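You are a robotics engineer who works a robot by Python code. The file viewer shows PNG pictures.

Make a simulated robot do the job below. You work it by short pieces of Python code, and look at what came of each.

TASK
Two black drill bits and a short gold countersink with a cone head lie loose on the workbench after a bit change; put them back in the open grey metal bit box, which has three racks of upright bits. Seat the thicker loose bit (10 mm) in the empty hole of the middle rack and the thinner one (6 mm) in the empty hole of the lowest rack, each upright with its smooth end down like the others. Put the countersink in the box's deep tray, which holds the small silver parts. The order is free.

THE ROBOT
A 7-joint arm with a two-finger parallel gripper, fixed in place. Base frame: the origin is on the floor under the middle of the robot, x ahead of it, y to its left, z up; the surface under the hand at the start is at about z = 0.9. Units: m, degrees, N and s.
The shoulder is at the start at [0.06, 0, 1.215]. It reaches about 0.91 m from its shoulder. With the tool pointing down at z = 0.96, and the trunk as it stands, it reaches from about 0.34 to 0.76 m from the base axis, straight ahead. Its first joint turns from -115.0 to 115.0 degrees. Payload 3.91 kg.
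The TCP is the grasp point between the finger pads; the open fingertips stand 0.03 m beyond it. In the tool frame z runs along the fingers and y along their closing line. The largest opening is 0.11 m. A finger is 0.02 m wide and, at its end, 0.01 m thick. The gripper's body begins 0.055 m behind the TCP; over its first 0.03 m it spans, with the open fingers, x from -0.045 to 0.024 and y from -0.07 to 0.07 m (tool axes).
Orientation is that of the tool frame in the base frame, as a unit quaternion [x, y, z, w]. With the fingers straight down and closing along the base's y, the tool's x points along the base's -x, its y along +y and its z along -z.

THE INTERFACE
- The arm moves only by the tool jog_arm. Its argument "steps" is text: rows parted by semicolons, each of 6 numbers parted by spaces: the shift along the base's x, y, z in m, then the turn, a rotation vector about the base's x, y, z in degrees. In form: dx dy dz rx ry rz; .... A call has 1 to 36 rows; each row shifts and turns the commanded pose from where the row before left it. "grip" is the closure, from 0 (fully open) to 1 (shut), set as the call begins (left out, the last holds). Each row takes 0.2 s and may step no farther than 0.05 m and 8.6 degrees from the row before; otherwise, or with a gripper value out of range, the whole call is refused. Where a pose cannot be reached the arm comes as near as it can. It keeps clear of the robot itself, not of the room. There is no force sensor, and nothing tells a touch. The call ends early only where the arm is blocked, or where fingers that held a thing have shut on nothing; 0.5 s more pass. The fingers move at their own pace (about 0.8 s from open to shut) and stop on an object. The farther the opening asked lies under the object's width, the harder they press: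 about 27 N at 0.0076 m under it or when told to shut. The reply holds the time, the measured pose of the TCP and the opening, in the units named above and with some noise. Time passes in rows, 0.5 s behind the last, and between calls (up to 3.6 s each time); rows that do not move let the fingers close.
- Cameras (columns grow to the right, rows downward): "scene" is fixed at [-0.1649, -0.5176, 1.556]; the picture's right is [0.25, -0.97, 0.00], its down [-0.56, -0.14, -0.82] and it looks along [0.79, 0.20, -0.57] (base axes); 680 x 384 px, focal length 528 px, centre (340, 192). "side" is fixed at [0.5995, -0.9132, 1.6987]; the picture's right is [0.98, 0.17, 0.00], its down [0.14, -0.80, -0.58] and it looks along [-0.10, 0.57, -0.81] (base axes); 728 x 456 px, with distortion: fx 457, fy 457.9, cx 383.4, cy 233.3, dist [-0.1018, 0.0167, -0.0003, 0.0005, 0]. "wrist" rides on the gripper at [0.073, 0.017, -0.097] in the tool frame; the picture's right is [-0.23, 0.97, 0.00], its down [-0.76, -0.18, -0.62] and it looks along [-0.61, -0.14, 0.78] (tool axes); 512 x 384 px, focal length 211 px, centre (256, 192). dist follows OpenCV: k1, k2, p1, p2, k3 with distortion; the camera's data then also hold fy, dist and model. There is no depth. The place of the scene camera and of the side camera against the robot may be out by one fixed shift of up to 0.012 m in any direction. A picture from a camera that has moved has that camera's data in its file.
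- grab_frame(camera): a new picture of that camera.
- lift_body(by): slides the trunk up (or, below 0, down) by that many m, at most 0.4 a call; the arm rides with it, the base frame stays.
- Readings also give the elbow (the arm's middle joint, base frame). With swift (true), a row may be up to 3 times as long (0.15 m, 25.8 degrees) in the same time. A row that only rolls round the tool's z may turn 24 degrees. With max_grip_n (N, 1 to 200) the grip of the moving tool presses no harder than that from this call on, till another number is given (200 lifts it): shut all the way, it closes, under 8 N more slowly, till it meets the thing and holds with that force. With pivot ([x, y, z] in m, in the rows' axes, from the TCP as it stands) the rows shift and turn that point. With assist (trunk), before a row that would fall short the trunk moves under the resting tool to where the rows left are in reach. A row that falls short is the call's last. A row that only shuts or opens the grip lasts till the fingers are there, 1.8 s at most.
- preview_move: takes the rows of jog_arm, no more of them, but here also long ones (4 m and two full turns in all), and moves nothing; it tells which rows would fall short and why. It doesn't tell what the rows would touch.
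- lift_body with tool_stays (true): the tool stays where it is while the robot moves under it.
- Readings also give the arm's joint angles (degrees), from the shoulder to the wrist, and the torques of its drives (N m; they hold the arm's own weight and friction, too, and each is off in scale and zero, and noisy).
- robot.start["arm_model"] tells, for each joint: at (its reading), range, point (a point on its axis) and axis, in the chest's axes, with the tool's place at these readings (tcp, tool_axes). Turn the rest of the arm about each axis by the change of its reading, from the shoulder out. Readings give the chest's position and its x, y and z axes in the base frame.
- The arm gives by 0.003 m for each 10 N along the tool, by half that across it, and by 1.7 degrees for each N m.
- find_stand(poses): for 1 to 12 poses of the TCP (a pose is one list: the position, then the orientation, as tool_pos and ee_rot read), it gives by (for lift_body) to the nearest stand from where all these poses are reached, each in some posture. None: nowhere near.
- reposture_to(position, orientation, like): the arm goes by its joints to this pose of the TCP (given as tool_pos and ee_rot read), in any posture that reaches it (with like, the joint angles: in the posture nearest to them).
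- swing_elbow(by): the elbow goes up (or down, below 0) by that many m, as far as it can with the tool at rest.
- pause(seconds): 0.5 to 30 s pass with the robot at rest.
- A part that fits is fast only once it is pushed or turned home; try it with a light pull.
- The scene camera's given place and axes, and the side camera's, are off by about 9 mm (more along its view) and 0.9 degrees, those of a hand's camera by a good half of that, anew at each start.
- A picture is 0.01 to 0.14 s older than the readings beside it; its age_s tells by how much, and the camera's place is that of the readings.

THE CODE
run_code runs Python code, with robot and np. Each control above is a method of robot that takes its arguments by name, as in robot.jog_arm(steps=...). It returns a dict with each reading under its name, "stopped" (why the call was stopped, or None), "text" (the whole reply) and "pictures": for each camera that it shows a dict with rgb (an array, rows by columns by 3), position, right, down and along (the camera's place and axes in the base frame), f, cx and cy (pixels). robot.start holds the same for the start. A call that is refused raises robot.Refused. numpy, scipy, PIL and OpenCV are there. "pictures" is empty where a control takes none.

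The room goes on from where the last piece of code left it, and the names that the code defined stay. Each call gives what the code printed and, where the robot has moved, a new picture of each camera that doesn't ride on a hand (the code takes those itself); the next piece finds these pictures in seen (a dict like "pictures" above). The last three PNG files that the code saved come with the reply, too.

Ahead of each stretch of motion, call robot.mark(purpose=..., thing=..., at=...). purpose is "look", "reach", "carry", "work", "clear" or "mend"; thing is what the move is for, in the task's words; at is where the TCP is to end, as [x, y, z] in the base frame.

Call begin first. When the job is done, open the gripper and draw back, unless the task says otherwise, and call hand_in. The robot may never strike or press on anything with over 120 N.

Request:
begin()

```text
The code runs in /workdir/runs/start0.
time_s: 0.0
tool_pos: [0.5209, -0.1553, 1.2204]
ee_rot: [-0.001, 1.0, 0.0, 0.0]
opening: 0.11
joint angles: [15.2, 25.1, -4.6, 95.4, 2.2, 59.6, -20.6]
joint torques: [-0.44, -14.82, -0.39, -8.75, 0.15, -0.01, -0.09]
elbow: [0.2461, -0.0571, 1.5518]
trunk travel left (down, up): [-0.8, 0.19]
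chest position: [-0.0002, 0.0001, 1.2144]
chest axes: [[1.0, 0.0002, -0.0002], [-0.0002, 1.0, 0.0], [0.0002, 0.0, 1.0]]
at 0 s; pictures: scene, side
```

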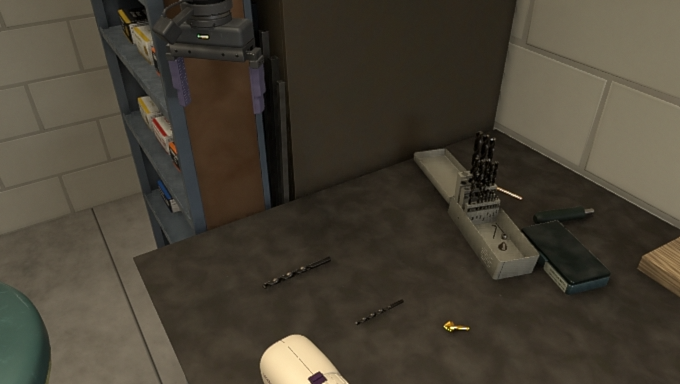

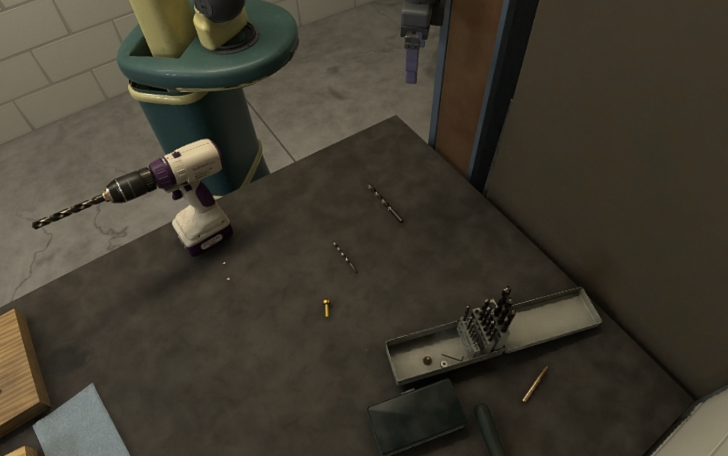

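```python
from PIL import Image
import cv2
print(robot.start.keys())
for k,v in robot.start.items():
    if k!='pictures': print(k, v)
for k,p in robot.start['pictures'].items():
    print(k, {a:b for a,b in p.items() if a!='rgb'})
r=robot.grab_frame(camera='wrist')
print(r['text'])
w0=r['pictures']['wrist']
print({a:b for a,b in w0.items() if a!='rgb'})
def up(p,box,s,name):
    im=Image.fromarray(p['rgb']).crop(box)
    im=im.resize((im.width*s,im.height*s),Image.BICUBIC); im.save(name)
up(w0,(0,0,512,384),2,'w.png')
S=robot.start['pictures']
up(S['scene'],(400,120,560,290),6,'a.png')
up(S['side'],(370,270,620,400),5,'b.png')
```

```text
dict_keys(['stopped', 'text', 'time_s', 'tool_pos', 'ee_rot', 'opening', 'joint angles', 'joint torques', 'elbow', 'trunk travel left (down, up)', 'chest position', 'chest axes', 'pictures', 'arm_model'])
stopped None
text time_s: 0.0
tool_pos: [0.5209, -0.1553, 1.2204]
ee_rot: [-0.001, 1.0, 0.0, 0.0]
opening: 0.11
joint angles: [15.2, 25.1, -4.6, 95.4, 2.2, 59.6, -20.6]
joint torques: [-0.44, -14.82, -0.39, -8.75, 0.15, -0.01, -0.09]
elbow: [0.2461, -0.0571, 1.5518]
trunk travel left (down, up): [-0.8, 0.19]
chest position: [-0.0002, 0.0001, 1.2144]
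chest axes: [[1.0, 0.0002, -0.0002], [-0.0002, 1.0, 0.0], [0.0002, 0.0, 1.0]]
time_s 0.0
tool_pos [0.5209, -0.1553, 1.2204]
ee_rot [-0.001, 1.0, 0.0, 0.0]
opening 0.11
joint angles [15.2, 25.1, -4.6, 95.4, 2.2, 59.6, -20.6]
joint torques [-0.44, -14.82, -0.39, -8.75, 0.15, -0.01, -0.09]
elbow [0.2461, -0.0571, 1.5518]
trunk travel left (down, up) [-0.8, 0.19]
chest position [-0.0002, 0.0001, 1.2144]
chest axes [[1.0, 0.0002, -0.0002], [-0.0002, 1.0, 0.0], [0.0002, 0.0, 1.0]]
arm_model {'at': [15.25, 25.12, -4.6, 95.42, 2.25, 59.55, -20.56], 'range': [[-112.0, 112.0], [-18.0, 155.0], [-147.0, 147.0], [2.0, 147.0], [-164.0, 164.0], [-115.0, 115.0], [-172.0, 172.0]], 'point': [[0.0598, 0.0, -0.0998], [0.0598, 0.0, 0.0002], [0.1075, -0.013, 0.1058], [0.2507, -0.0552, 0.3361], [0.3495, -0.0907, 0.318], [0.5205, -0.1548, 0.2106], [0.5205, -0.1548, 0.1406]], 'axis': [[0.0002, 0.0, -1.0], [0.263, 0.9648, 0.0001], [0.4094, -0.1117, 0.9055], [0.3323, 0.9426, -0.034], [0.8072, -0.3028, -0.5066], [0.3512, 0.9363, -0.0002], [0.0001, -0.0002, -1.0]], 'slides': [False, False, False, False, False, False, False], 'tcp': [0.5205, -0.1549, 0.0056], 'tool_axes': [[-1.0, -0.0001, -0.0001], [-0.0001, 1.0, -0.0002], [0.0001, -0.0002, -1.0]]}
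scene {'position': array([-0.1649, -0.5176,  1.556 ]), 'right': array([ 0.2454, -0.9694,  0.    ]), 'down': array([-0.5563, -0.1408, -0.819 ]), 'along': array([ 0.7939,  0.201 , -0.5738]), 'f': 527.5, 'cx': 340.0, 'cy': 192.0, 'age_s': 0.092}
wrist {'position': array([ 0.447 , -0.1373,  1.3191]), 'right': array([2.260e-01, 9.741e-01, 3.000e-04]), 'down': array([ 0.7615, -0.1769,  0.6236]), 'along': array([ 0.6074, -0.1407, -0.7818]), 'f': 210.6, 'cx': 256.0, 'cy': 192.0, 'age_s': 0.045}
side {'position': array([ 0.5995, -0.9132,  1.6987]), 'right': array([0.9848, 0.1736, 0.    ]), 'down': array([ 0.1411, -0.8004, -0.5826]), 'along': array([-0.1012,  0.5737, -0.8128]), 'f': 457.0, 'cx': 383.4, 'cy': 233.3, 'fy': 457.9, 'dist': array([-0.1018,  0.0167, -0.0003,  0.0005,  0.    ]), 'model': 'radial', 'age_s': 0.096}
taken
{'position': array([ 0.447 , -0.1373,  1.3191]), 'right': array([2.260e-01, 9.741e-01, 3.000e-04]), 'down': array([ 0.7615, -0.1769,  0.6236]), 'along': array([ 0.6074, -0.1407, -0.7818]), 'f': 210.6, 'cx': 256.0, 'cy': 192.0, 'age_s': 0.045}
at 0 s; pictures: w.png, a.png, b.png
```

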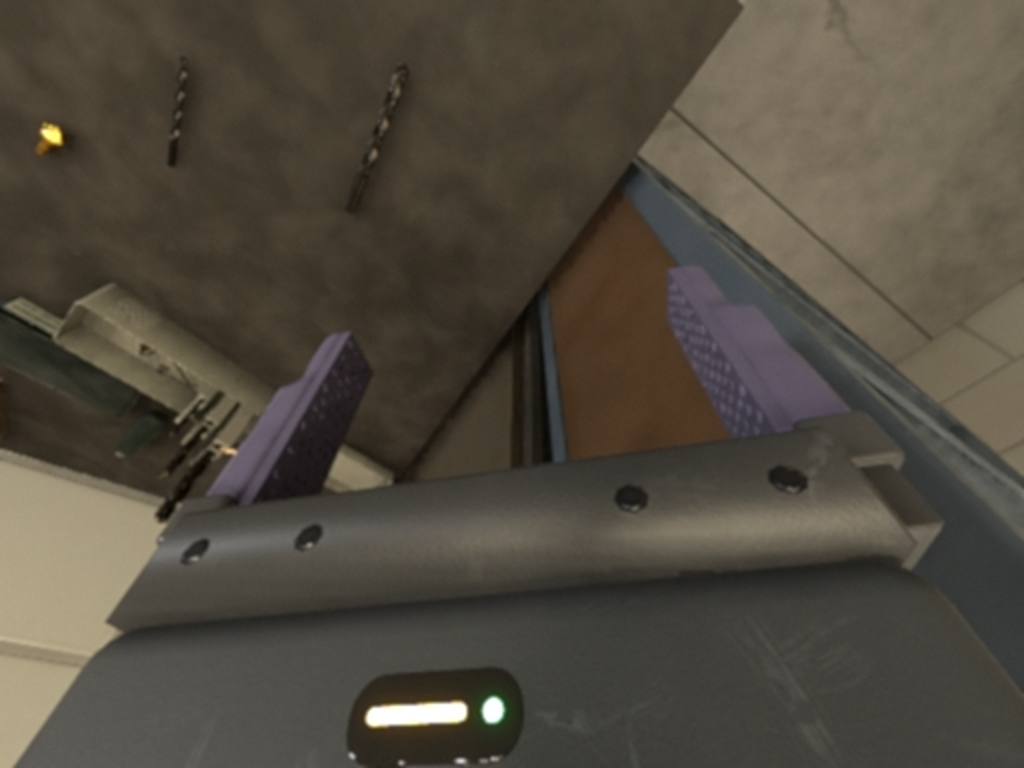

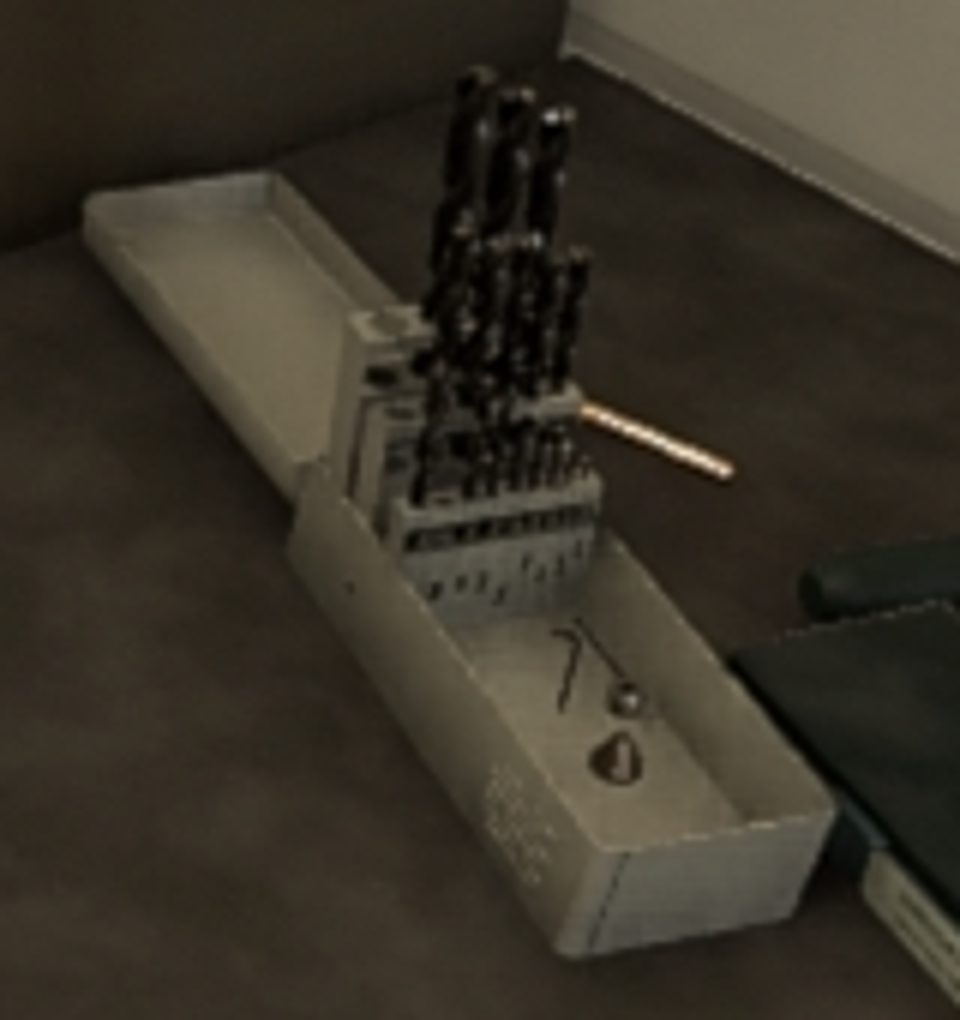

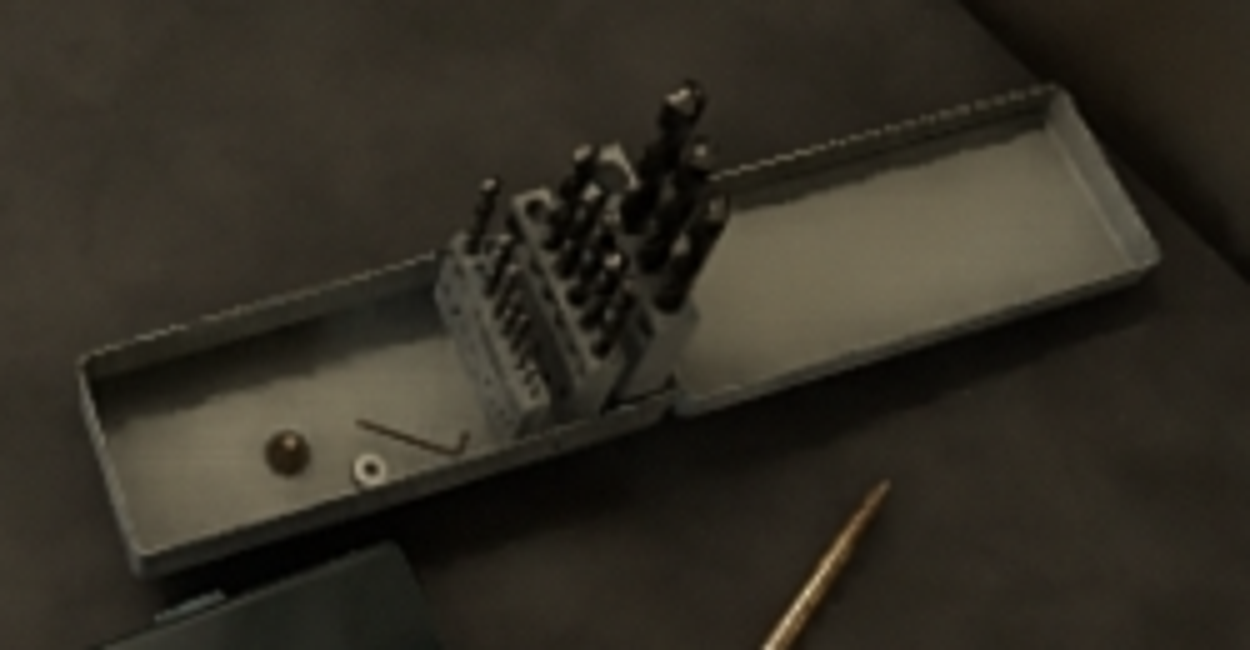

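```python
from scipy.spatial.transform import Rotation as Rot
from scipy.optimize import least_squares
np.set_printoptions(precision=4,suppress=True,linewidth=160)
def avg(cam,n=10):
    ps=[robot.grab_frame(camera=cam)['pictures'][cam] for i in range(n)]
    p=dict(ps[-1]); p['flt']=np.mean([q['rgb'].astype(float) for q in ps],axis=0)
    for k in ('position','right','down','along'): p[k]=np.mean([q[k] for q in ps],axis=0)
    p['rgb']=np.clip(p['flt']+.5,0,255).astype(np.uint8); return p
def up(p,box,s,name,gain=1.0,gamma=1.0,grid=0,pts=None):
    a=p.get('flt',p['rgb']).astype(np.float32)[box[1]:box[3],box[0]:box[2]]
    a=cv2.resize(a,None,fx=s,fy=s,interpolation=cv2.INTER_CUBIC)
    a=(np.clip(a*gain/255,0,1)**gamma*255).astype(np.uint8).copy()
    if grid:
        for x in range((box[0]//grid+1)*grid,box[2],grid):
            X=int((x-box[0]+.5)*s); cv2.line(a,(X,0),(X,8),(0,255,255),1); cv2.putText(a,str(x),(X-12,20),0,.4,(0,255,255),1)
            for y in range((box[1]//grid+1)*grid,box[3],grid):
                cv2.circle(a,(X,int((y-box[1]+.5)*s)),1,(0,255,255),-1)
        for y in range((box[1]//grid+1)*grid,box[3],grid):
            Y=int((y-box[1]+.5)*s); cv2.line(a,(0,Y),(8,Y),(0,255,255),1); cv2.putText(a,str(y),(10,Y+4),0,.4,(0,255,255),1)
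    if pts is not None:
        for q in pts:
            cv2.circle(a,(int((q[0]-box[0]+.5)*s),int((q[1]-box[1]+.5)*s)),2,(255,0,0),-1)
    Image.fromarray(a).save(name)
def Rc(p): return np.array([p['right'],p['down'],p['along']])
def proj(p,X):
    c=(np.atleast_2d(X)-p['position'])@Rc(p).T
    x=c[:,0]/c[:,2]; y=c[:,1]/c[:,2]
    if 'dist' in p:
        k1,k2,p1,p2,k3=p['dist']; r2=x*x+y*y; k=1+k1*r2+k2*r2**2+k3*r2**3
        x,y=x*k+2*p1*x*y+p2*(r2+2*x*x), y*k+p1*(r2+2*y*y)+2*p2*x*y
    o=np.c_[p['f']*x+p['cx'],p.get('fy',p['f'])*y+p['cy']]
    return o[0] if np.ndim(X)==1 else o
def ray(p,uv):
    x=(uv[0]-p['cx'])/p['f']; y=(uv[1]-p['cy'])/p.get('fy',p['f'])
    if 'dist' in p:
        x,y=cv2.undistortPoints(np.array([[[x,y]]],float),np.eye(3),np.array(p['dist']))[0,0]
    d=np.array([x,y,1])@Rc(p); return d/np.linalg.norm(d)
def onz(p,uv,z):
    d=ray(p,uv); return p['position']+d*(z-p['position'][2])/d[2]
def tri(obs):
    A=np.zeros((3,3));b=np.zeros(3)
    for p,uv in obs:
        d=ray(p,uv);M=np.eye(3)-np.outer(d,d);A+=M;b+=M@p['position']
    X=np.linalg.solve(A,b); return X,[np.round(proj(p,X)-uv,1) for p,uv in obs]
sc0=avg('scene',12); sd0=avg('side',12); w0=avg('wrist',12)
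up(sc0,(430,125,530,235),9,'a.png',1.6,.8,10)
up(sd0,(440,275,540,365),11,'b.png',1.6,.8,10)
up(sc0,(250,245,480,345),5,'c.png',1.6,.8,10)
```

```text
at 0 s; pictures: a.png, b.png, c.png
```

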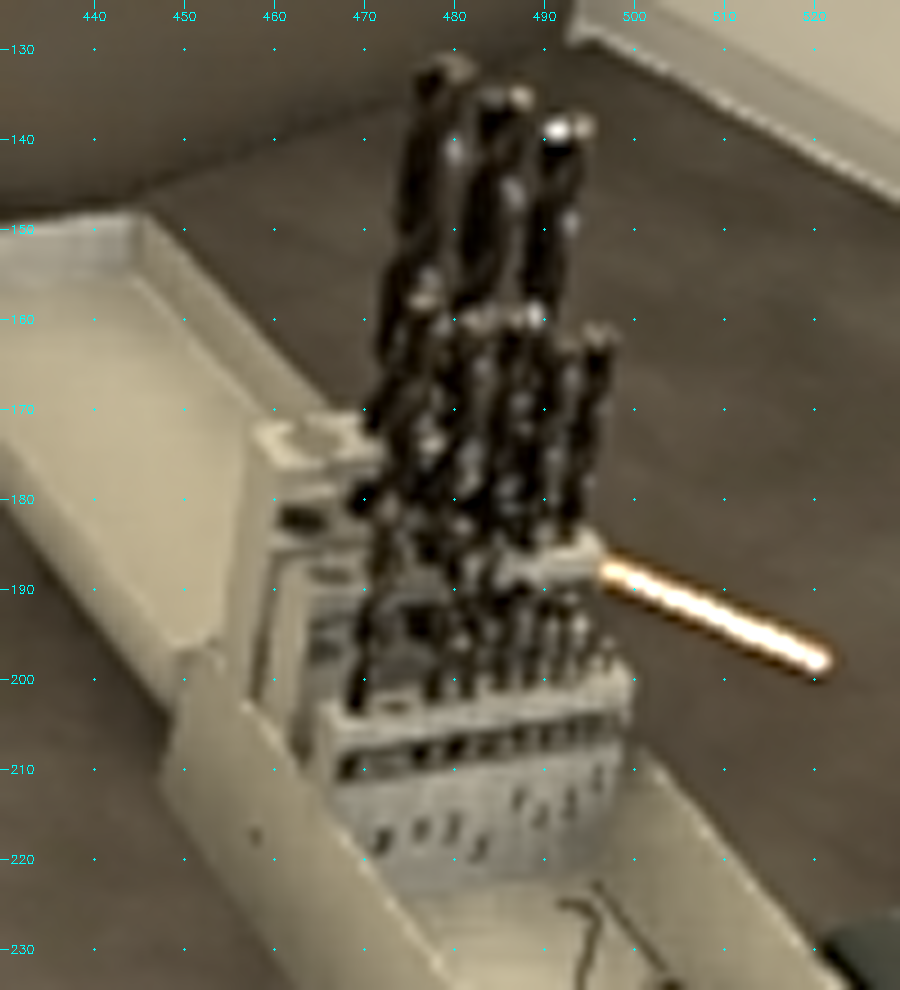

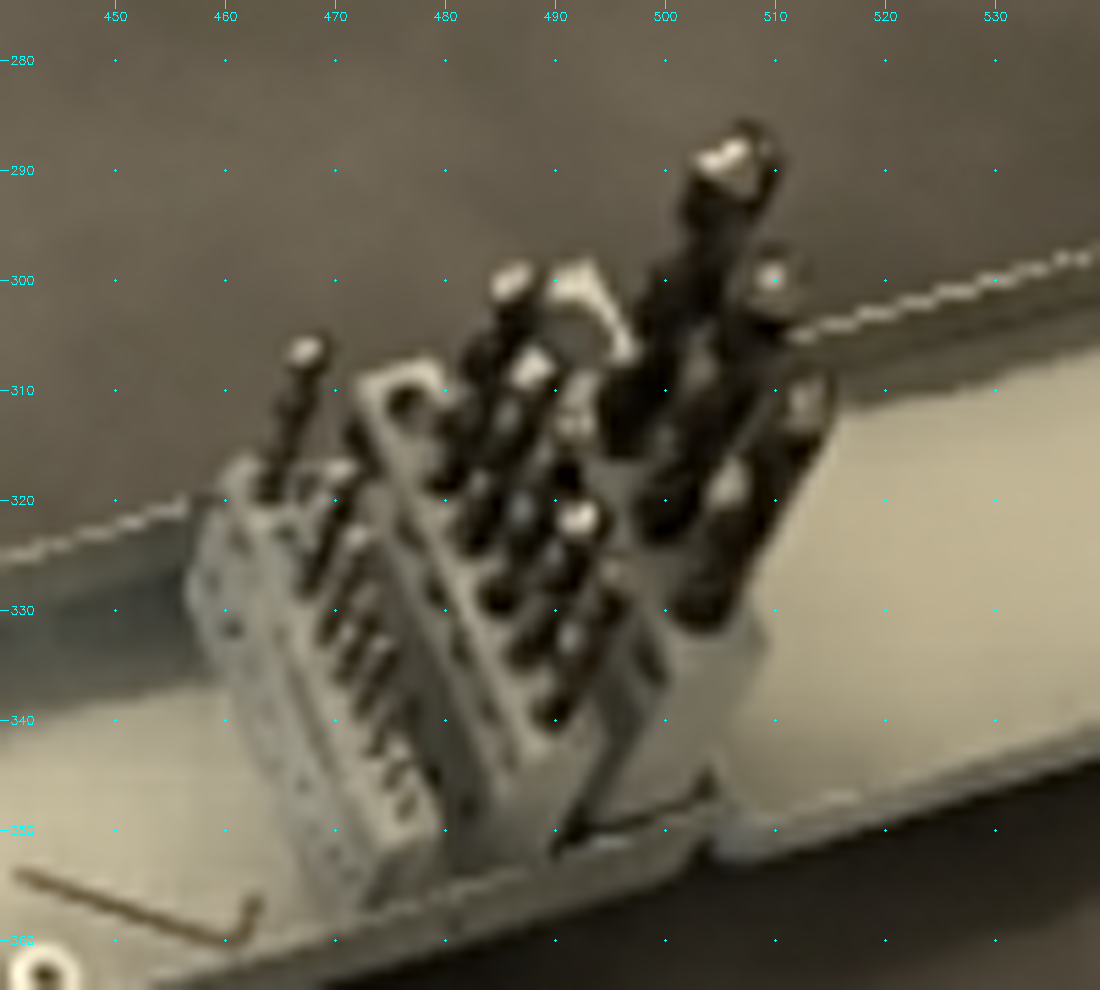

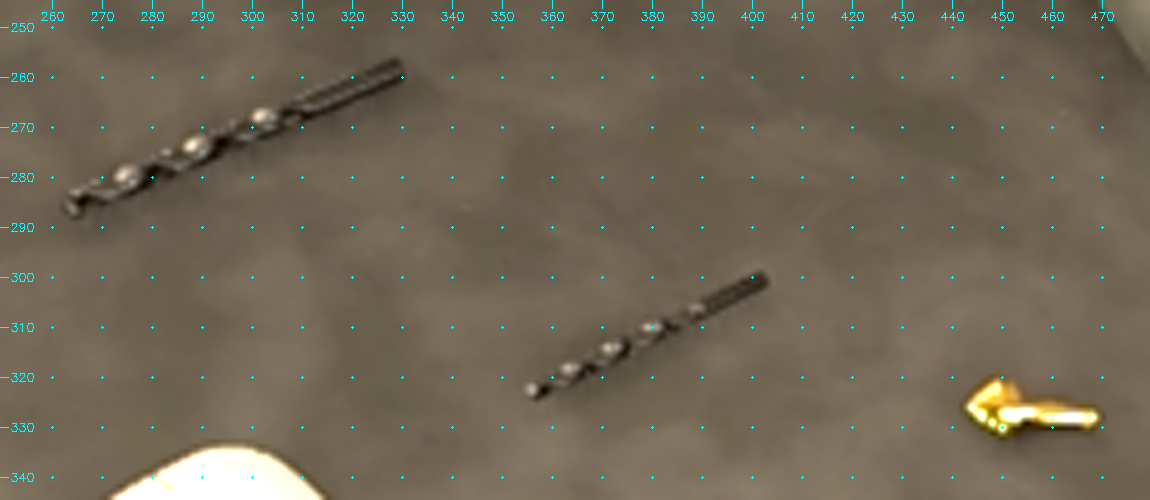

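```python
up(sd0,(305,175,425,325),7,'a.png',1.6,.8,10)
up(w0,(0,10,230,280),5,'b.png',1.5,.8,10)
up(sd0,(375,275,615,395),6,'c.png',1.6,.8,10)
```

```text
at 0 s; pictures: a.png, b.png, c.png
```

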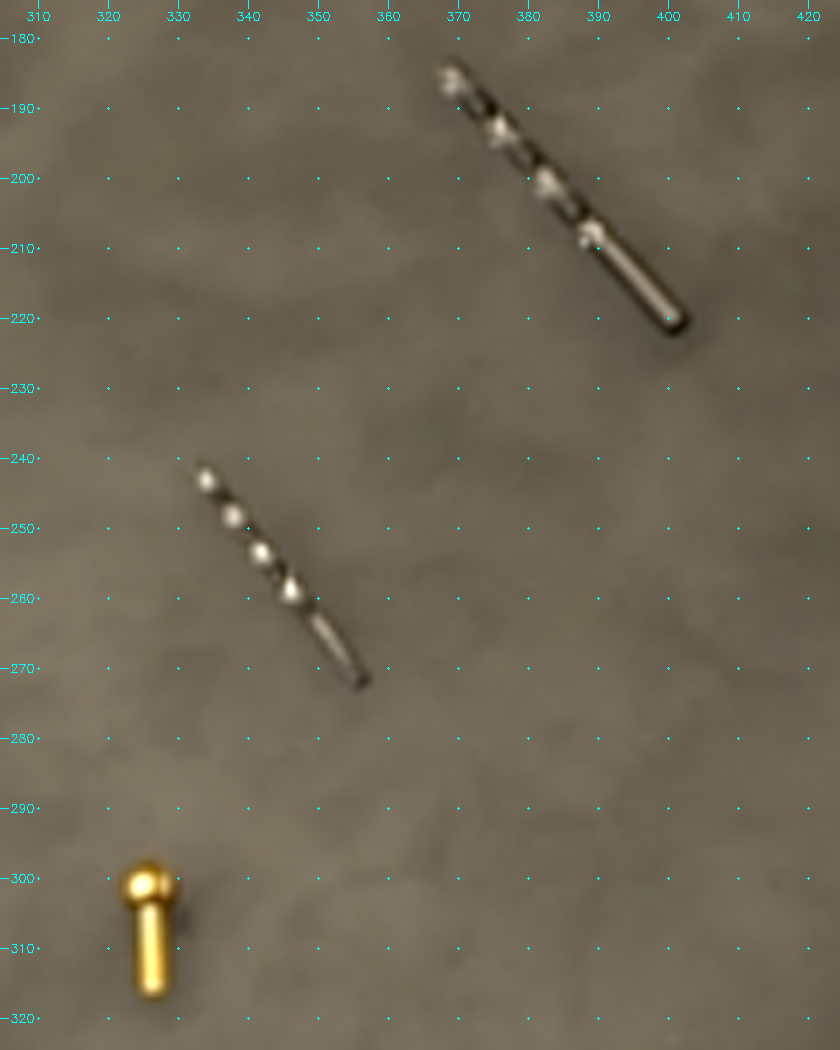

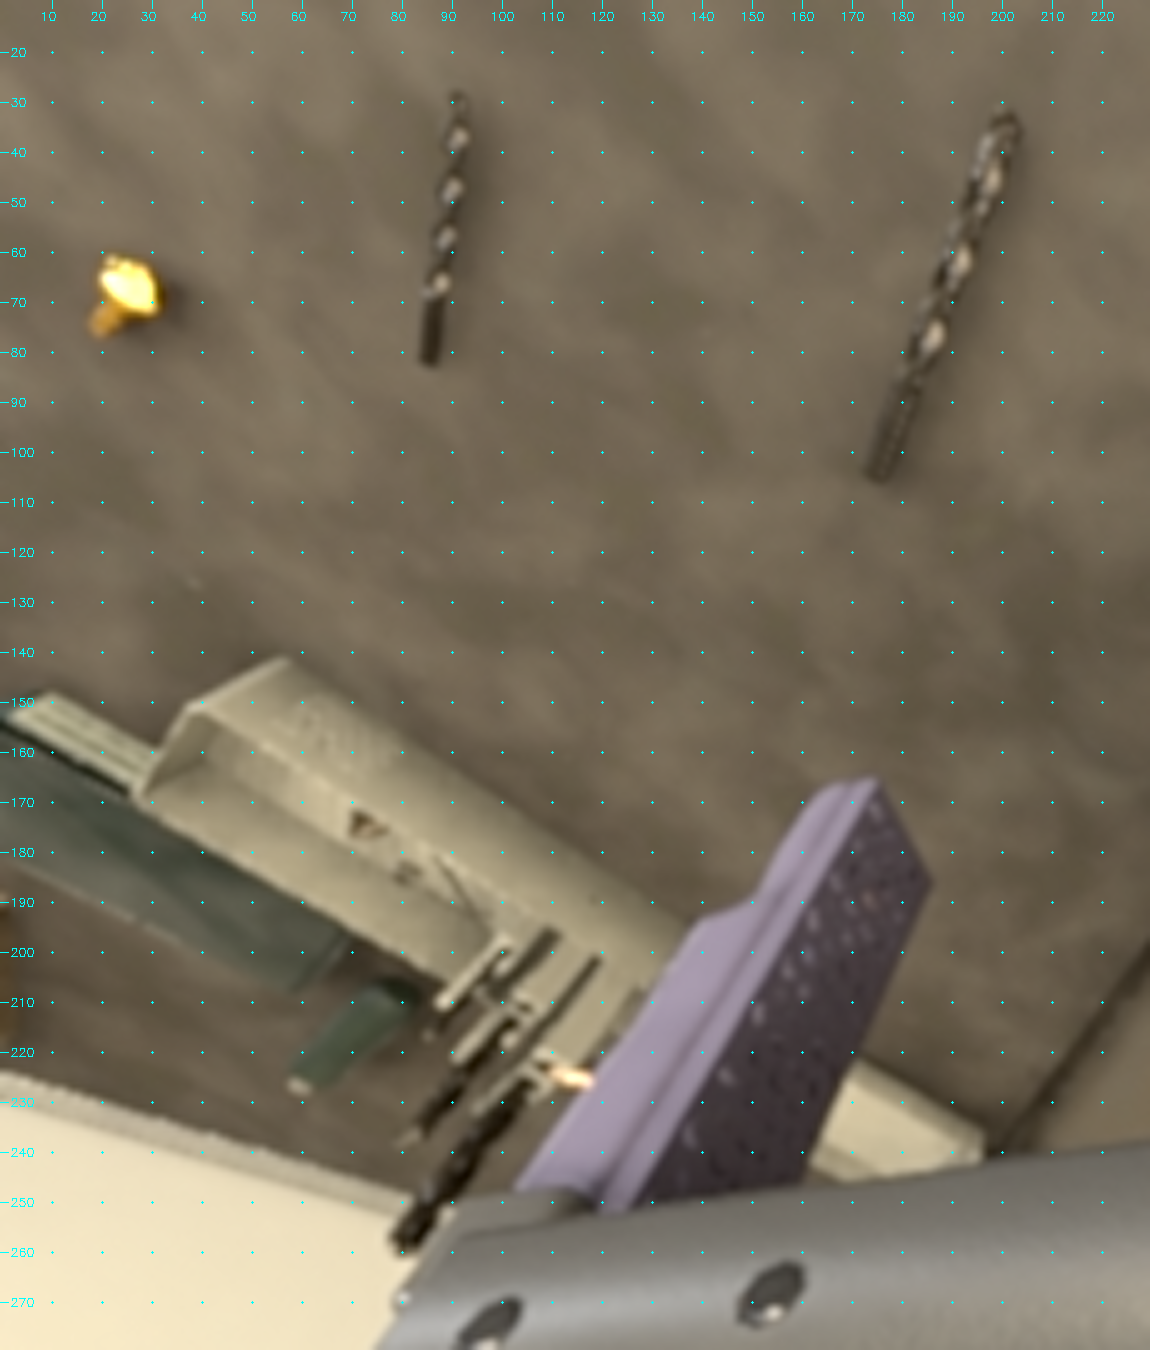

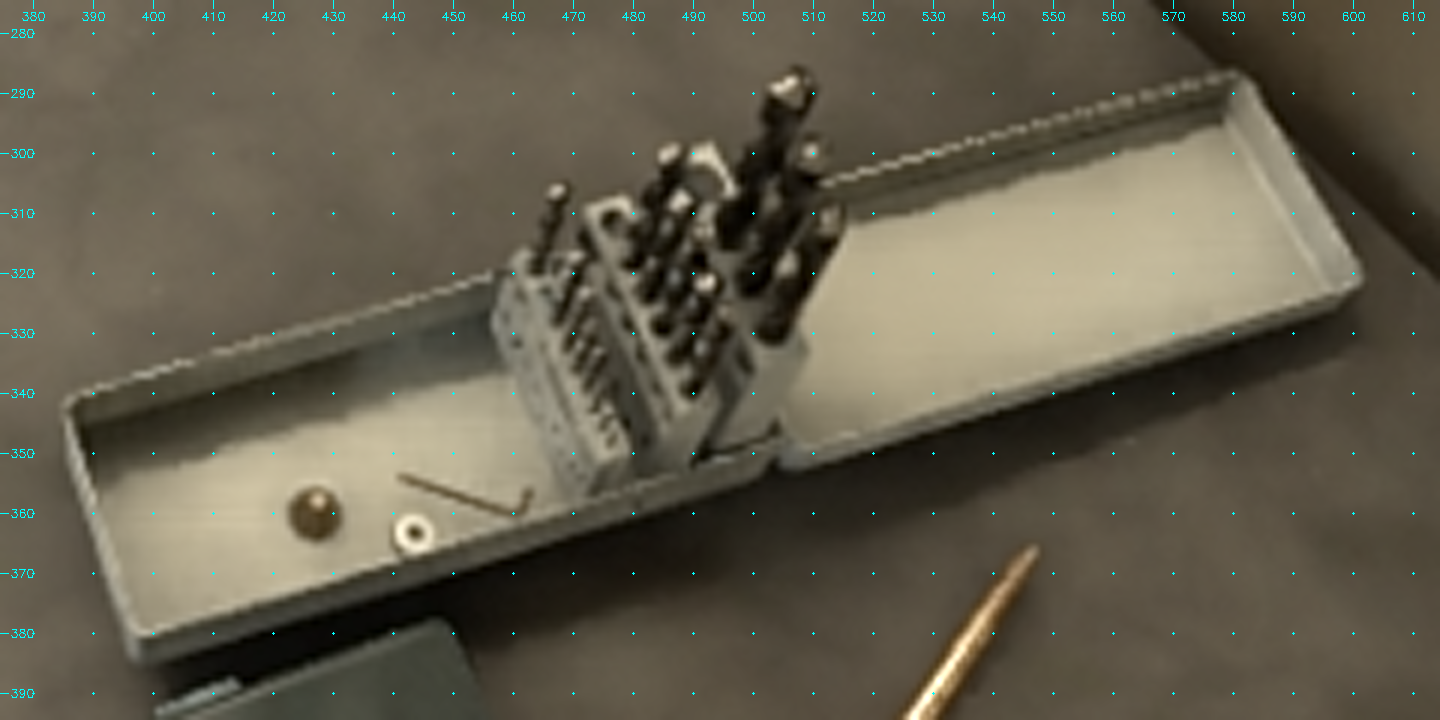

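```python
up(sc0,(400,135,550,290),7,'a.png',1.6,.8,10)
up(sc0,(150,20,290,130),8,'b.png',1.8,.8,10)
up(sd0,(380,0,460,130),8,'c.png',1.8,.8,10)
```

```text
at 0 s; pictures: a.png, b.png, c.png
```

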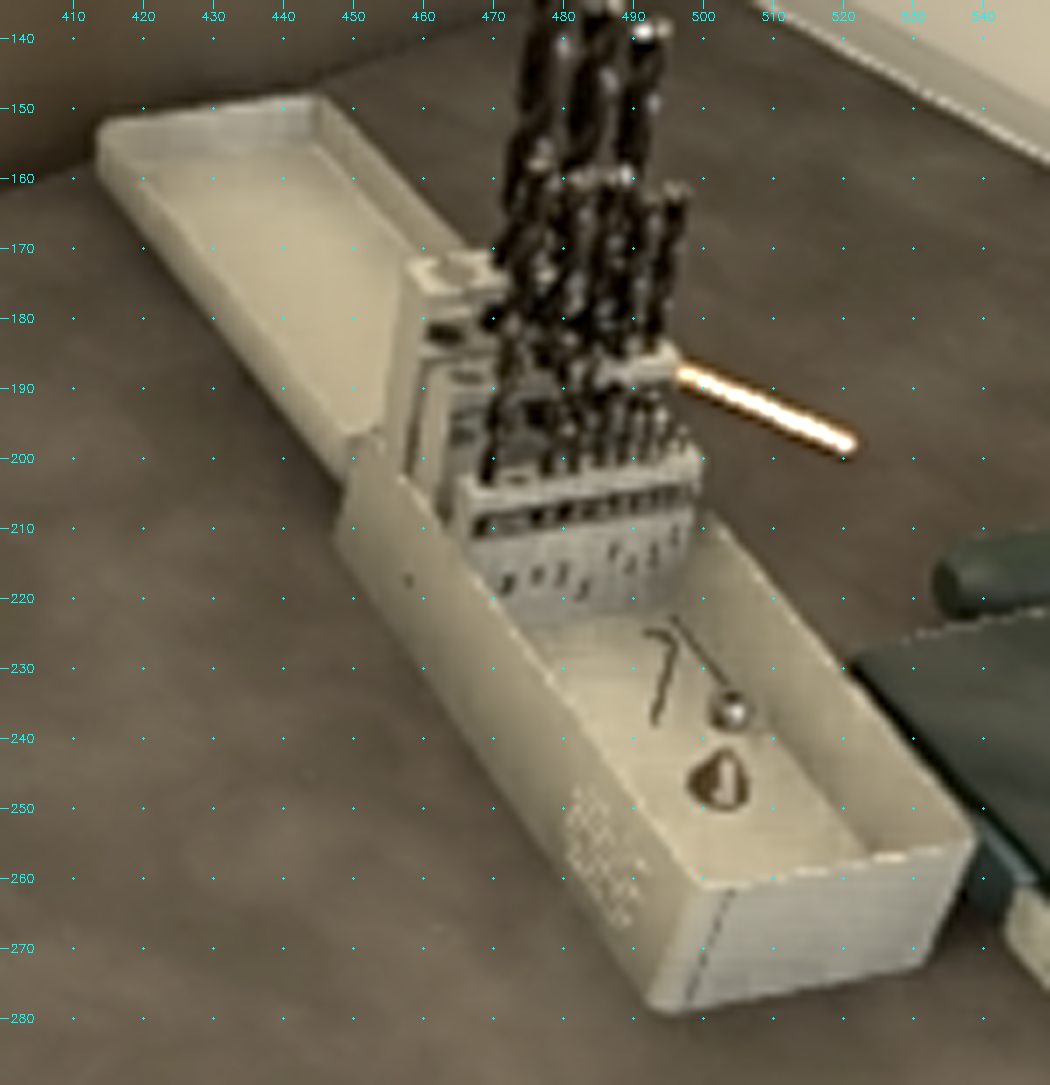

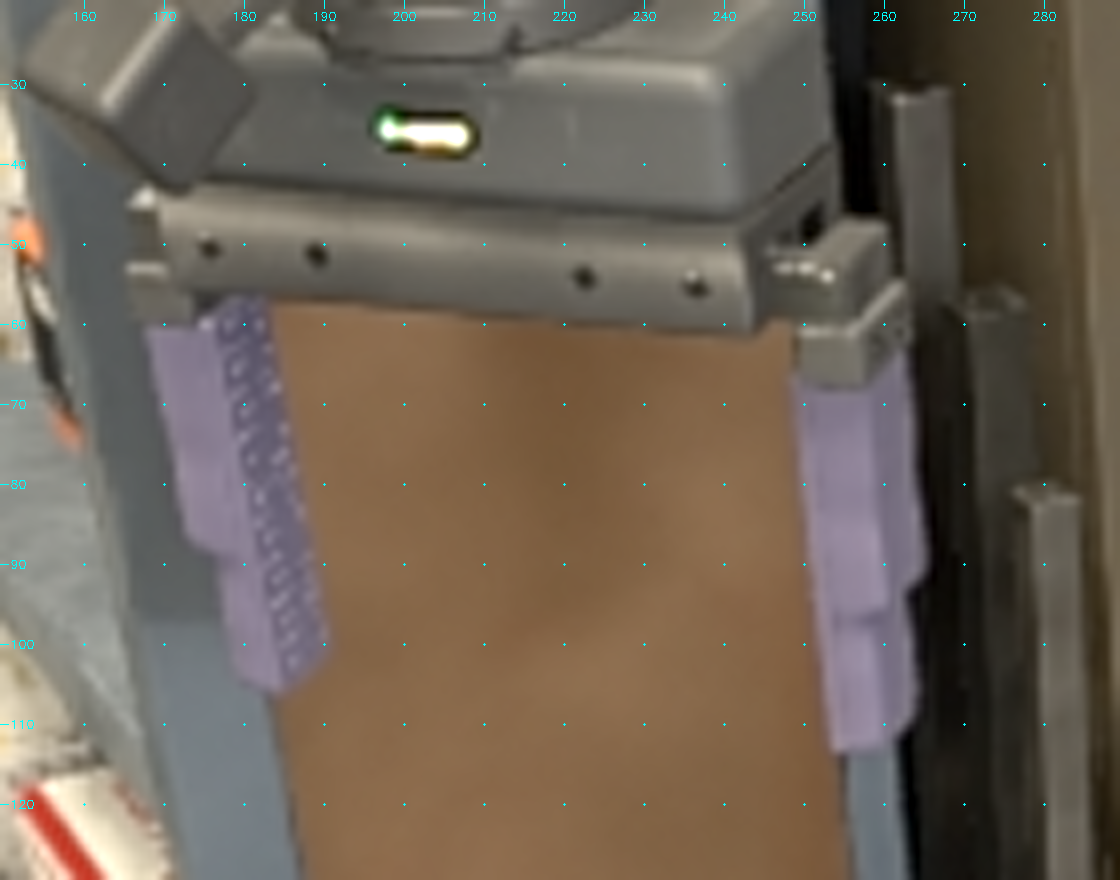

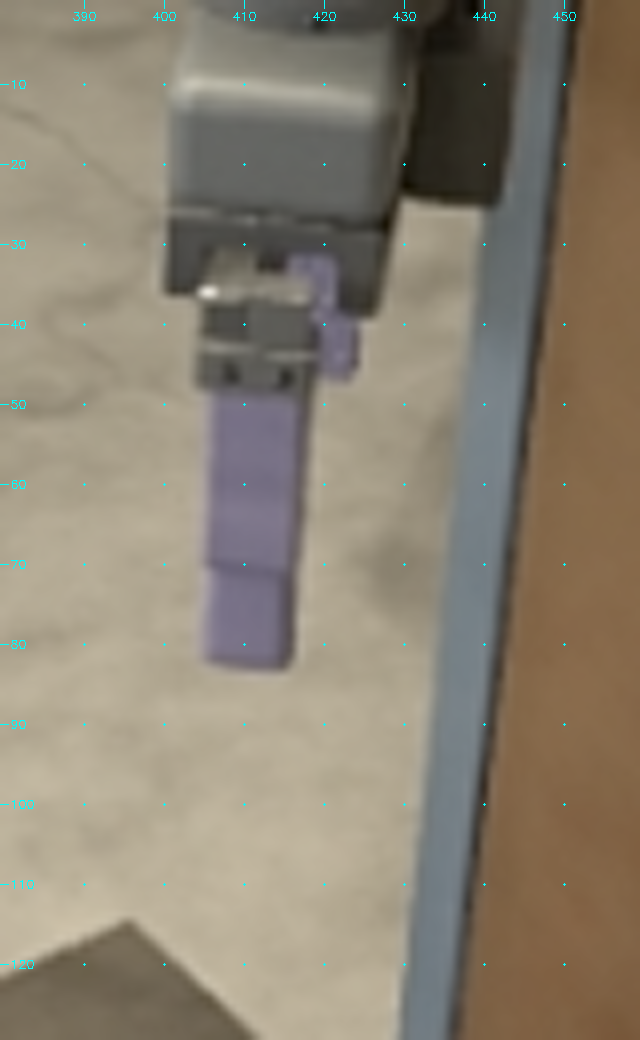

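```python
P={
'b10tip':dict(sc=(263,286),sd=(367.8,184),w=(201,32)),
'b10end':dict(sc=(329.5,258.3),sd=(401.7,221.2),w=(175,105)),
'b6tip':dict(sc=(355,323.7),sd=(333,241.5),w=(91.5,28)),
'b6end':dict(sc=(402.5,300),sd=(356.5,272),w=(85.3,82.5)),
'csend':dict(sc=(469,328.3),sd=(326.4,316.8),w=(19.3,75.3)),
'cshead':dict(sc=(449.5,326),sd=(326,301.3),w=(25.5,67)),
'trayA':dict(sc=(499.5,261.5),sd=(385.3,341),w=(37.5,151)),
'trayB':dict(sc=(538.5,255),sd=(397,381),w=(26,169)),
'trayAb':dict(sc=(494,279.5),w=(56.5,141)),
'lidA':dict(sc=(414,152),sd=(581.5,286.5),w=(195,238)),
'lidB':dict(sc=(445,148),sd=(601.5,321)),
'h10':dict(sc=(466.3,188.4),sd=(477,311.7)),
'h6':dict(sc=(473.4,203),sd=(465.7,323.5)),
'h13':dict(sc=(464.8,173.5),sd=(492.3,305)),
'top65':dict(sc=(472,181),sd=(467.3,306.3)),
'top95':dict(sc=(476.8,157.5),sd=(486,300)),
'topbig':dict(sc=(479,132),sd=(506.3,288.8)),
'cone':dict(sc=(502.5,246.5),sd=(427,360),w=(73,174.5)),
'washer':dict(sc=(504,235.5),sd=(443.4,363.3),w=(81,184.5)),
'tcorner':dict(sc=(133.5,257.5),sd=(395.7,114.5),w=(371,2.5)),
}
cams=dict(sc=sc0,sd=sd0,w=w0)
for k,v in P.items():
    X,e=tri([(cams[c],np.array(uv)) for c,uv in v.items()]); print(k,X,e)
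tcp=np.array([.5205,-.155,1.2202])
for sy in(1,-1):
  for sx in (-1,1):
    X=tcp+[sx*.01,sy*.055,-.03]; print(sx,sy,[proj(c,X) for c in cams.values()], proj(sd0,X+[0,sy*.01,0]))
up(w0,(150,110,430,270),4,'a.png',1.5,.8,10)
```

```text
b10tip [ 0.4381 -0.224   0.9014] [array([-1.9, -2. ]), array([-1.3,  1.9]), array([0.3, 0.9])]
b10end [ 0.5321 -0.3166  0.9015] [array([-2.4, -1. ]), array([-1.3,  1.7]), array([-0.2,  1.4])]
b6tip [ 0.3957 -0.3938  0.8982] [array([-4.1, -1.3]), array([-1.6,  2.1]), array([-0.4,  2.5])]
b6end [ 0.461  -0.4596  0.9002] [array([-4.5, -0.3]), array([-1.6,  2.2]), array([-1. ,  2.6])]
csend [ 0.4249 -0.568   0.9003] [array([-6.6,  0.3]), array([-1.9,  3. ]), array([-2. ,  3.3])]
cshead [ 0.4174 -0.5386  0.9065] [array([-5.9, -0. ]), array([-1.9,  2.7]), array([-1.5,  3.2])]
trayA [ 0.5461 -0.6108  0.9421] [array([-3.9,  1.2]), array([-1.9,  1.9]), array([-0.8,  3.1])]
trayB [ 0.5777 -0.676   0.9405] [array([-4. ,  2.6]), array([-1.8,  1.6]), array([-1.2,  3.7])]
trayAb [ 0.5473 -0.6115  0.8938] [array([-2.7,  3.2]), array([-1.6,  3. ])]
lidA [ 0.9021 -0.4259  0.9211] [array([0.2, 2.9]), array([-3.5,  0.6]), array([1.2, 4.1])]
lidB [ 0.9413 -0.4941  0.9261] [array([0.4, 0.4]), array([ 0.3, -0.7])]
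h10 [ 0.6975 -0.5466  0.985 ] [array([-0.7, -0.6]), array([-0.5,  0.9])]
h6 [ 0.6819 -0.5629  0.965 ] [array([-0.9, -0.8]), array([-0.7,  1.2])]
h13 [ 0.7197 -0.5398  1.004 ] [array([-0.7, -0.7]), array([-0.6,  1. ])]
top65 [ 0.677  -0.5544  1.0159] [array([-0.4, -0.3]), array([-0.3,  0.5])]
top95 [ 0.7016 -0.5571  1.0521] [array([-0.2, -0.2]), array([-0.2,  0.3])]
topbig [ 0.7251 -0.5546  1.0921] [array([-0.1, -0.1]), array([-0.1,  0.1])]
cone [ 0.6236 -0.6209  0.9115] [array([-3.6,  1.7]), array([-1.7,  1.8]), array([-0.9,  2.9])]
washer [ 0.6528 -0.6229  0.9135] [array([-3.8,  2.1]), array([-1.7,  1.9]), array([-1. ,  3.2])]
tcorner [0.4615 0.0423 0.8891] [array([-0.3, -2.3]), array([-1.2,  2.2]), array([ 2.3, -0.8])]
-1 1 [array([188.0618, 106.2479]), array([410.4934,  47.3155]), array([335.5409, 131.3385])] [411.1785  44.5788]
1 1 [array([193.9743, 100.9195]), array([420.5294,  48.3437]), array([335.4428, 158.3095])] [421.146   45.5946]
-1 -1 [array([253.526 , 114.0134]), array([402.2645,  80.2437]), array([176.4408, 165.0139])] [401.4476  83.5179]
1 -1 [array([258.3355, 108.3923]), array([413.1126,  81.4276]), array([188.3032, 186.8742])] [412.3754  84.7179]
at 0 s; pictures: a.png
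```

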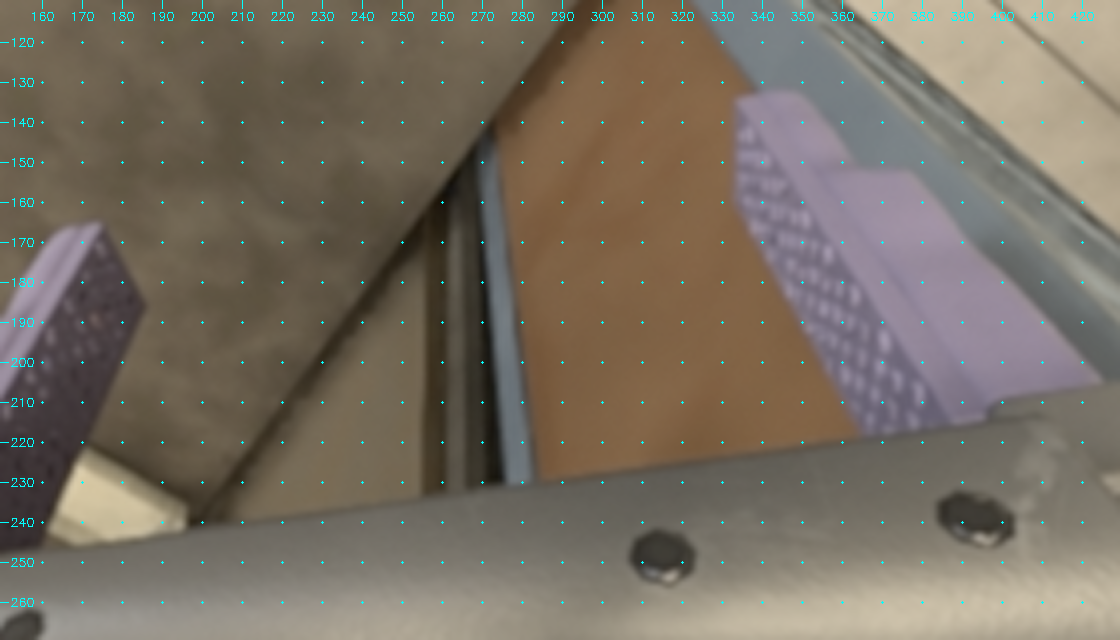

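```python
a=robot.grab_frame(camera='wrist'); b=robot.grab_frame(camera='wrist')
print(a.keys(), np.std(a['pictures']['wrist']['rgb'].astype(float)-b['pictures']['wrist']['rgb']))
def corr(p,d):
    # d: 3 shift (cam axes) + 3 rot (cam axes)
    q=dict(p); R=Rc(p); q['position']=p['position']+d[:3]@R
    R2=Rot.from_rotvec(d[3:6]).as_matrix().T@R
    q['right'],q['down'],q['along']=R2; return q
known=[('w',tcp+[-.01,.055,-.03],(333,133.5)),('w',tcp+[.01,.055,-.03],(333,160.5)),('w',tcp+[-.01,-.055,-.03],(174.5,164.7)),('w',tcp+[.01,-.055,-.03],(186.3,186)),
('sc',tcp+[-.01,.055,-.03],(185,106.3)),('sc',tcp+[.01,.055,-.03],(191,101)),('sc',tcp+[-.01,-.055,-.03],(253.3,113.6)),
('sd',tcp+[-.01,-.065,-.03],(404.8,82.4)),('sd',tcp+[.01,-.065,-.03],(415.8,83.5)),('sd',tcp+[.01,.055,-.03],(423.7,47.3))]
names=list(P); X0=np.array([tri([(cams[c],np.array(uv)) for c,uv in P[k].items()])[0] for k in names])
def res(x):
    cs={c:corr(cams[c],x[6*i:6*i+6]) for i,c in enumerate(cams)}; X=dict(zip(names,x[19:].reshape(-1,3))); zt=x[18]
    r=[x[0:3]/.009,x[3:6]/.011,x[6:9]/.009,x[9:12]/.011,x[12:15]/.003,x[15:18]/.006]
    for k in names:
        for c,uv in P[k].items(): r.append((proj(cs[c],X[k])-uv)/.6)
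    for c,Y,uv in known: r.append((proj(cs[c],Y)-uv)/.6)
    r.append([(X[k][2]-zt-h)/.0005 for k,h in dict(b10tip=.005,b10end=.005,b6tip=.003,b6end=.003,tcorner=0,trayAb=0.0005).items()])
    r.append([(X['trayA'][2]-X['trayB'][2])/.0005,(X['lidA'][2]-X['lidB'][2])/.0005])
    return np.concatenate(r)
s=least_squares(res,np.r_[np.zeros(18),.9,X0.ravel()],loss='soft_l1',x_scale=.001)
print(s.x[:18].reshape(3,6),s.x[18],np.sqrt(np.mean(s.fun**2)))
sig=np.sqrt(np.diag(np.linalg.inv(s.jac.T@s.jac))); print(sig[:19])
X=dict(zip(names,s.x[19:].reshape(-1,3)))
for k in names: print(k,X[k])
C0={c:corr(cams[c],s.x[6*i:6*i+6]) for i,c in enumerate(cams)}; cal0=s.x[:18].copy()
for b in('b10','b6'):
    d=X[b+'end']-X[b+'tip']; print(b,np.linalg.norm(d),np.degrees(np.arctan2(d[1],d[0])))
d=X['csend']-X['cshead'];print(np.degrees(np.arctan2(d[1],d[0])))
print('drill base',onz(C0['sd'],(203,240),.9), 'drill back top', tri([(C0['sd'],np.array((208,146))),(C0['sc'],np.array((283,343)))]))
print(s.fun[-28:-8].reshape(-1,2)*.6)
```

```text
dict_keys(['stopped', 'text', 'taken', 'pictures']) 1.1929608425426075
[[-0.0117 -0.0014  0.0202 -0.0011  0.0096  0.0145]
 [-0.0023 -0.0036  0.003  -0.0056 -0.0019 -0.0063]
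 [ 0.0022 -0.0009 -0.0009 -0.0033 -0.0019 -0.0157]] 0.8996546868793157 0.6858291855420408
[0.0046 0.0042 0.0051 0.005  0.0054 0.0029 0.004  0.0035 0.0061 0.0036 0.0048 0.0043 0.0007 0.0007 0.0006 0.0046 0.004  0.0034 0.0022]
b10tip [ 0.4375 -0.2257  0.9048]
b10end [ 0.5309 -0.3169  0.9046]
b6tip [ 0.3957 -0.3932  0.9026]
b6end [ 0.4609 -0.4583  0.9028]
csend [ 0.4256 -0.5656  0.9029]
cshead [ 0.4178 -0.5364  0.9095]
trayA [ 0.5461 -0.6079  0.9427]
trayB [ 0.5778 -0.6725  0.9426]
trayAb [ 0.5469 -0.6045  0.9   ]
lidA [ 0.9032 -0.424   0.923 ]
lidB [ 0.938 -0.492  0.923]
h10 [ 0.6954 -0.5421  0.9803]
h6 [ 0.6801 -0.5582  0.96  ]
h13 [ 0.7175 -0.5355  0.9993]
top65 [ 0.6748 -0.5498  1.0109]
top95 [ 0.6993 -0.5525  1.0466]
topbig [ 0.7226 -0.55    1.0864]
cone [ 0.6234 -0.618   0.9127]
washer [ 0.6527 -0.62    0.9146]
tcorner [0.4589 0.0317 0.8996]
b10 0.13044114588410385 -44.32282446224696
b6 0.09216395867923508 -44.895023503818834
-75.09925114026252
drill base [ 0.1177 -0.4402  0.9   ] drill back top (array([ 0.1707, -0.3662,  1.1173]), [array([ 0.6, -1.1]), array([1.6, 1.7])])
[[-0.0063  0.078 ]
 [-0.2249 -0.217 ]
 [ 0.1937 -0.2223]
 [ 0.0529  0.285 ]
 [ 0.1892  0.0988]
 [ 0.124  -0.1302]
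 [-0.4489 -0.1307]
 [-0.1665 -0.0799]
 [-0.1841  0.0981]
 [ 0.2331 -0.3907]]
at 0 s; pictures: none, as the robot has not moved
```

```python
from scipy.spatial.transform import Slerp
R0=Rot.from_quat([0,1,0,0])
def ori(yaw,tilt,roll=0): return Rot.from_euler('z',yaw,degrees=True)*Rot.from_euler('y',-tilt,degrees=True)*R0*Rot.from_euler('z',roll,degrees=True)
cmd=[np.array([.5204,-.1549,1.2201]),R0]
def rows_of(poses,start=None):
    p,R=start or cmd; out=[]
    for q,Q in poses:
        d=np.round(q-p,5); w=np.round((Q*R.inv()).as_rotvec(degrees=True),3)
        out.append(np.r_[d,w]); p=p+d; R=Rot.from_rotvec(w,degrees=True)*R
    return np.array(out),(p,R)
def txt(rows): return '; '.join(' '.join('%.5f'%v for v in r) for r in rows)
def prev(poses):
    r=robot.preview_move(steps=txt(rows_of(poses)[0])); print(r['text']); return r
def fw(yaw): return np.array([np.cos(np.radians(yaw)),np.sin(np.radians(yaw)),0])
Z=np.array([0,0,1.])
def tcp_for(pt,R,loc): return np.array(pt)-R.apply(loc)
Rcs=ori(-75,22); cs_corner=np.r_[(X['cshead']+fw(-75)*.011)[:2],.901]
pcs=tcp_for(cs_corner,Rcs,[.01,0,.03]); print(pcs)
u=fw(27.2); v=fw(-62.8)
for t in (30,34,38,42):
    Rt=ori(-58,t); c=X['trayA']+u*.032+v*.041; c[2]=.906
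    pt=tcp_for(c,Rt,[.01,0,.03]); print(t,pt)
    prev([(pcs+Z*.08,Rcs),(pcs,Rcs),(pcs+Z*.08,Rcs),(pt+Z*.07,Rt),(pt,Rt)])
    print(robot.find_stand(poses=[list(pt)+list(Rt.as_quat())])['text'])
```

```text
[ 0.4202 -0.5451  0.9326]
30 [ 0.59   -0.6243  0.937 ]
would fall short: row 4, 5 (row 4: the arm is stretched; short by 0.021 m and 2.0 degrees; no clear posture reaches the last pose from here; with assist the robot looks for a place from which the rows are in reach)
by: None
34 [ 0.5889 -0.6225  0.9365]
would fall short: row 5 (row 5: the arm is stretched; short by 0.059 m and 0.0 degrees; the last pose is in reach with the trunk moved by -0.1 m; with assist the robot looks for a place from which the rows are in reach)
by: None
38 [ 0.5877 -0.6207  0.9358]
every row is in reach
by: None
42 [ 0.5867 -0.619   0.935 ]
every row is in reach
by: None
at 0 s; pictures: scene, side
```

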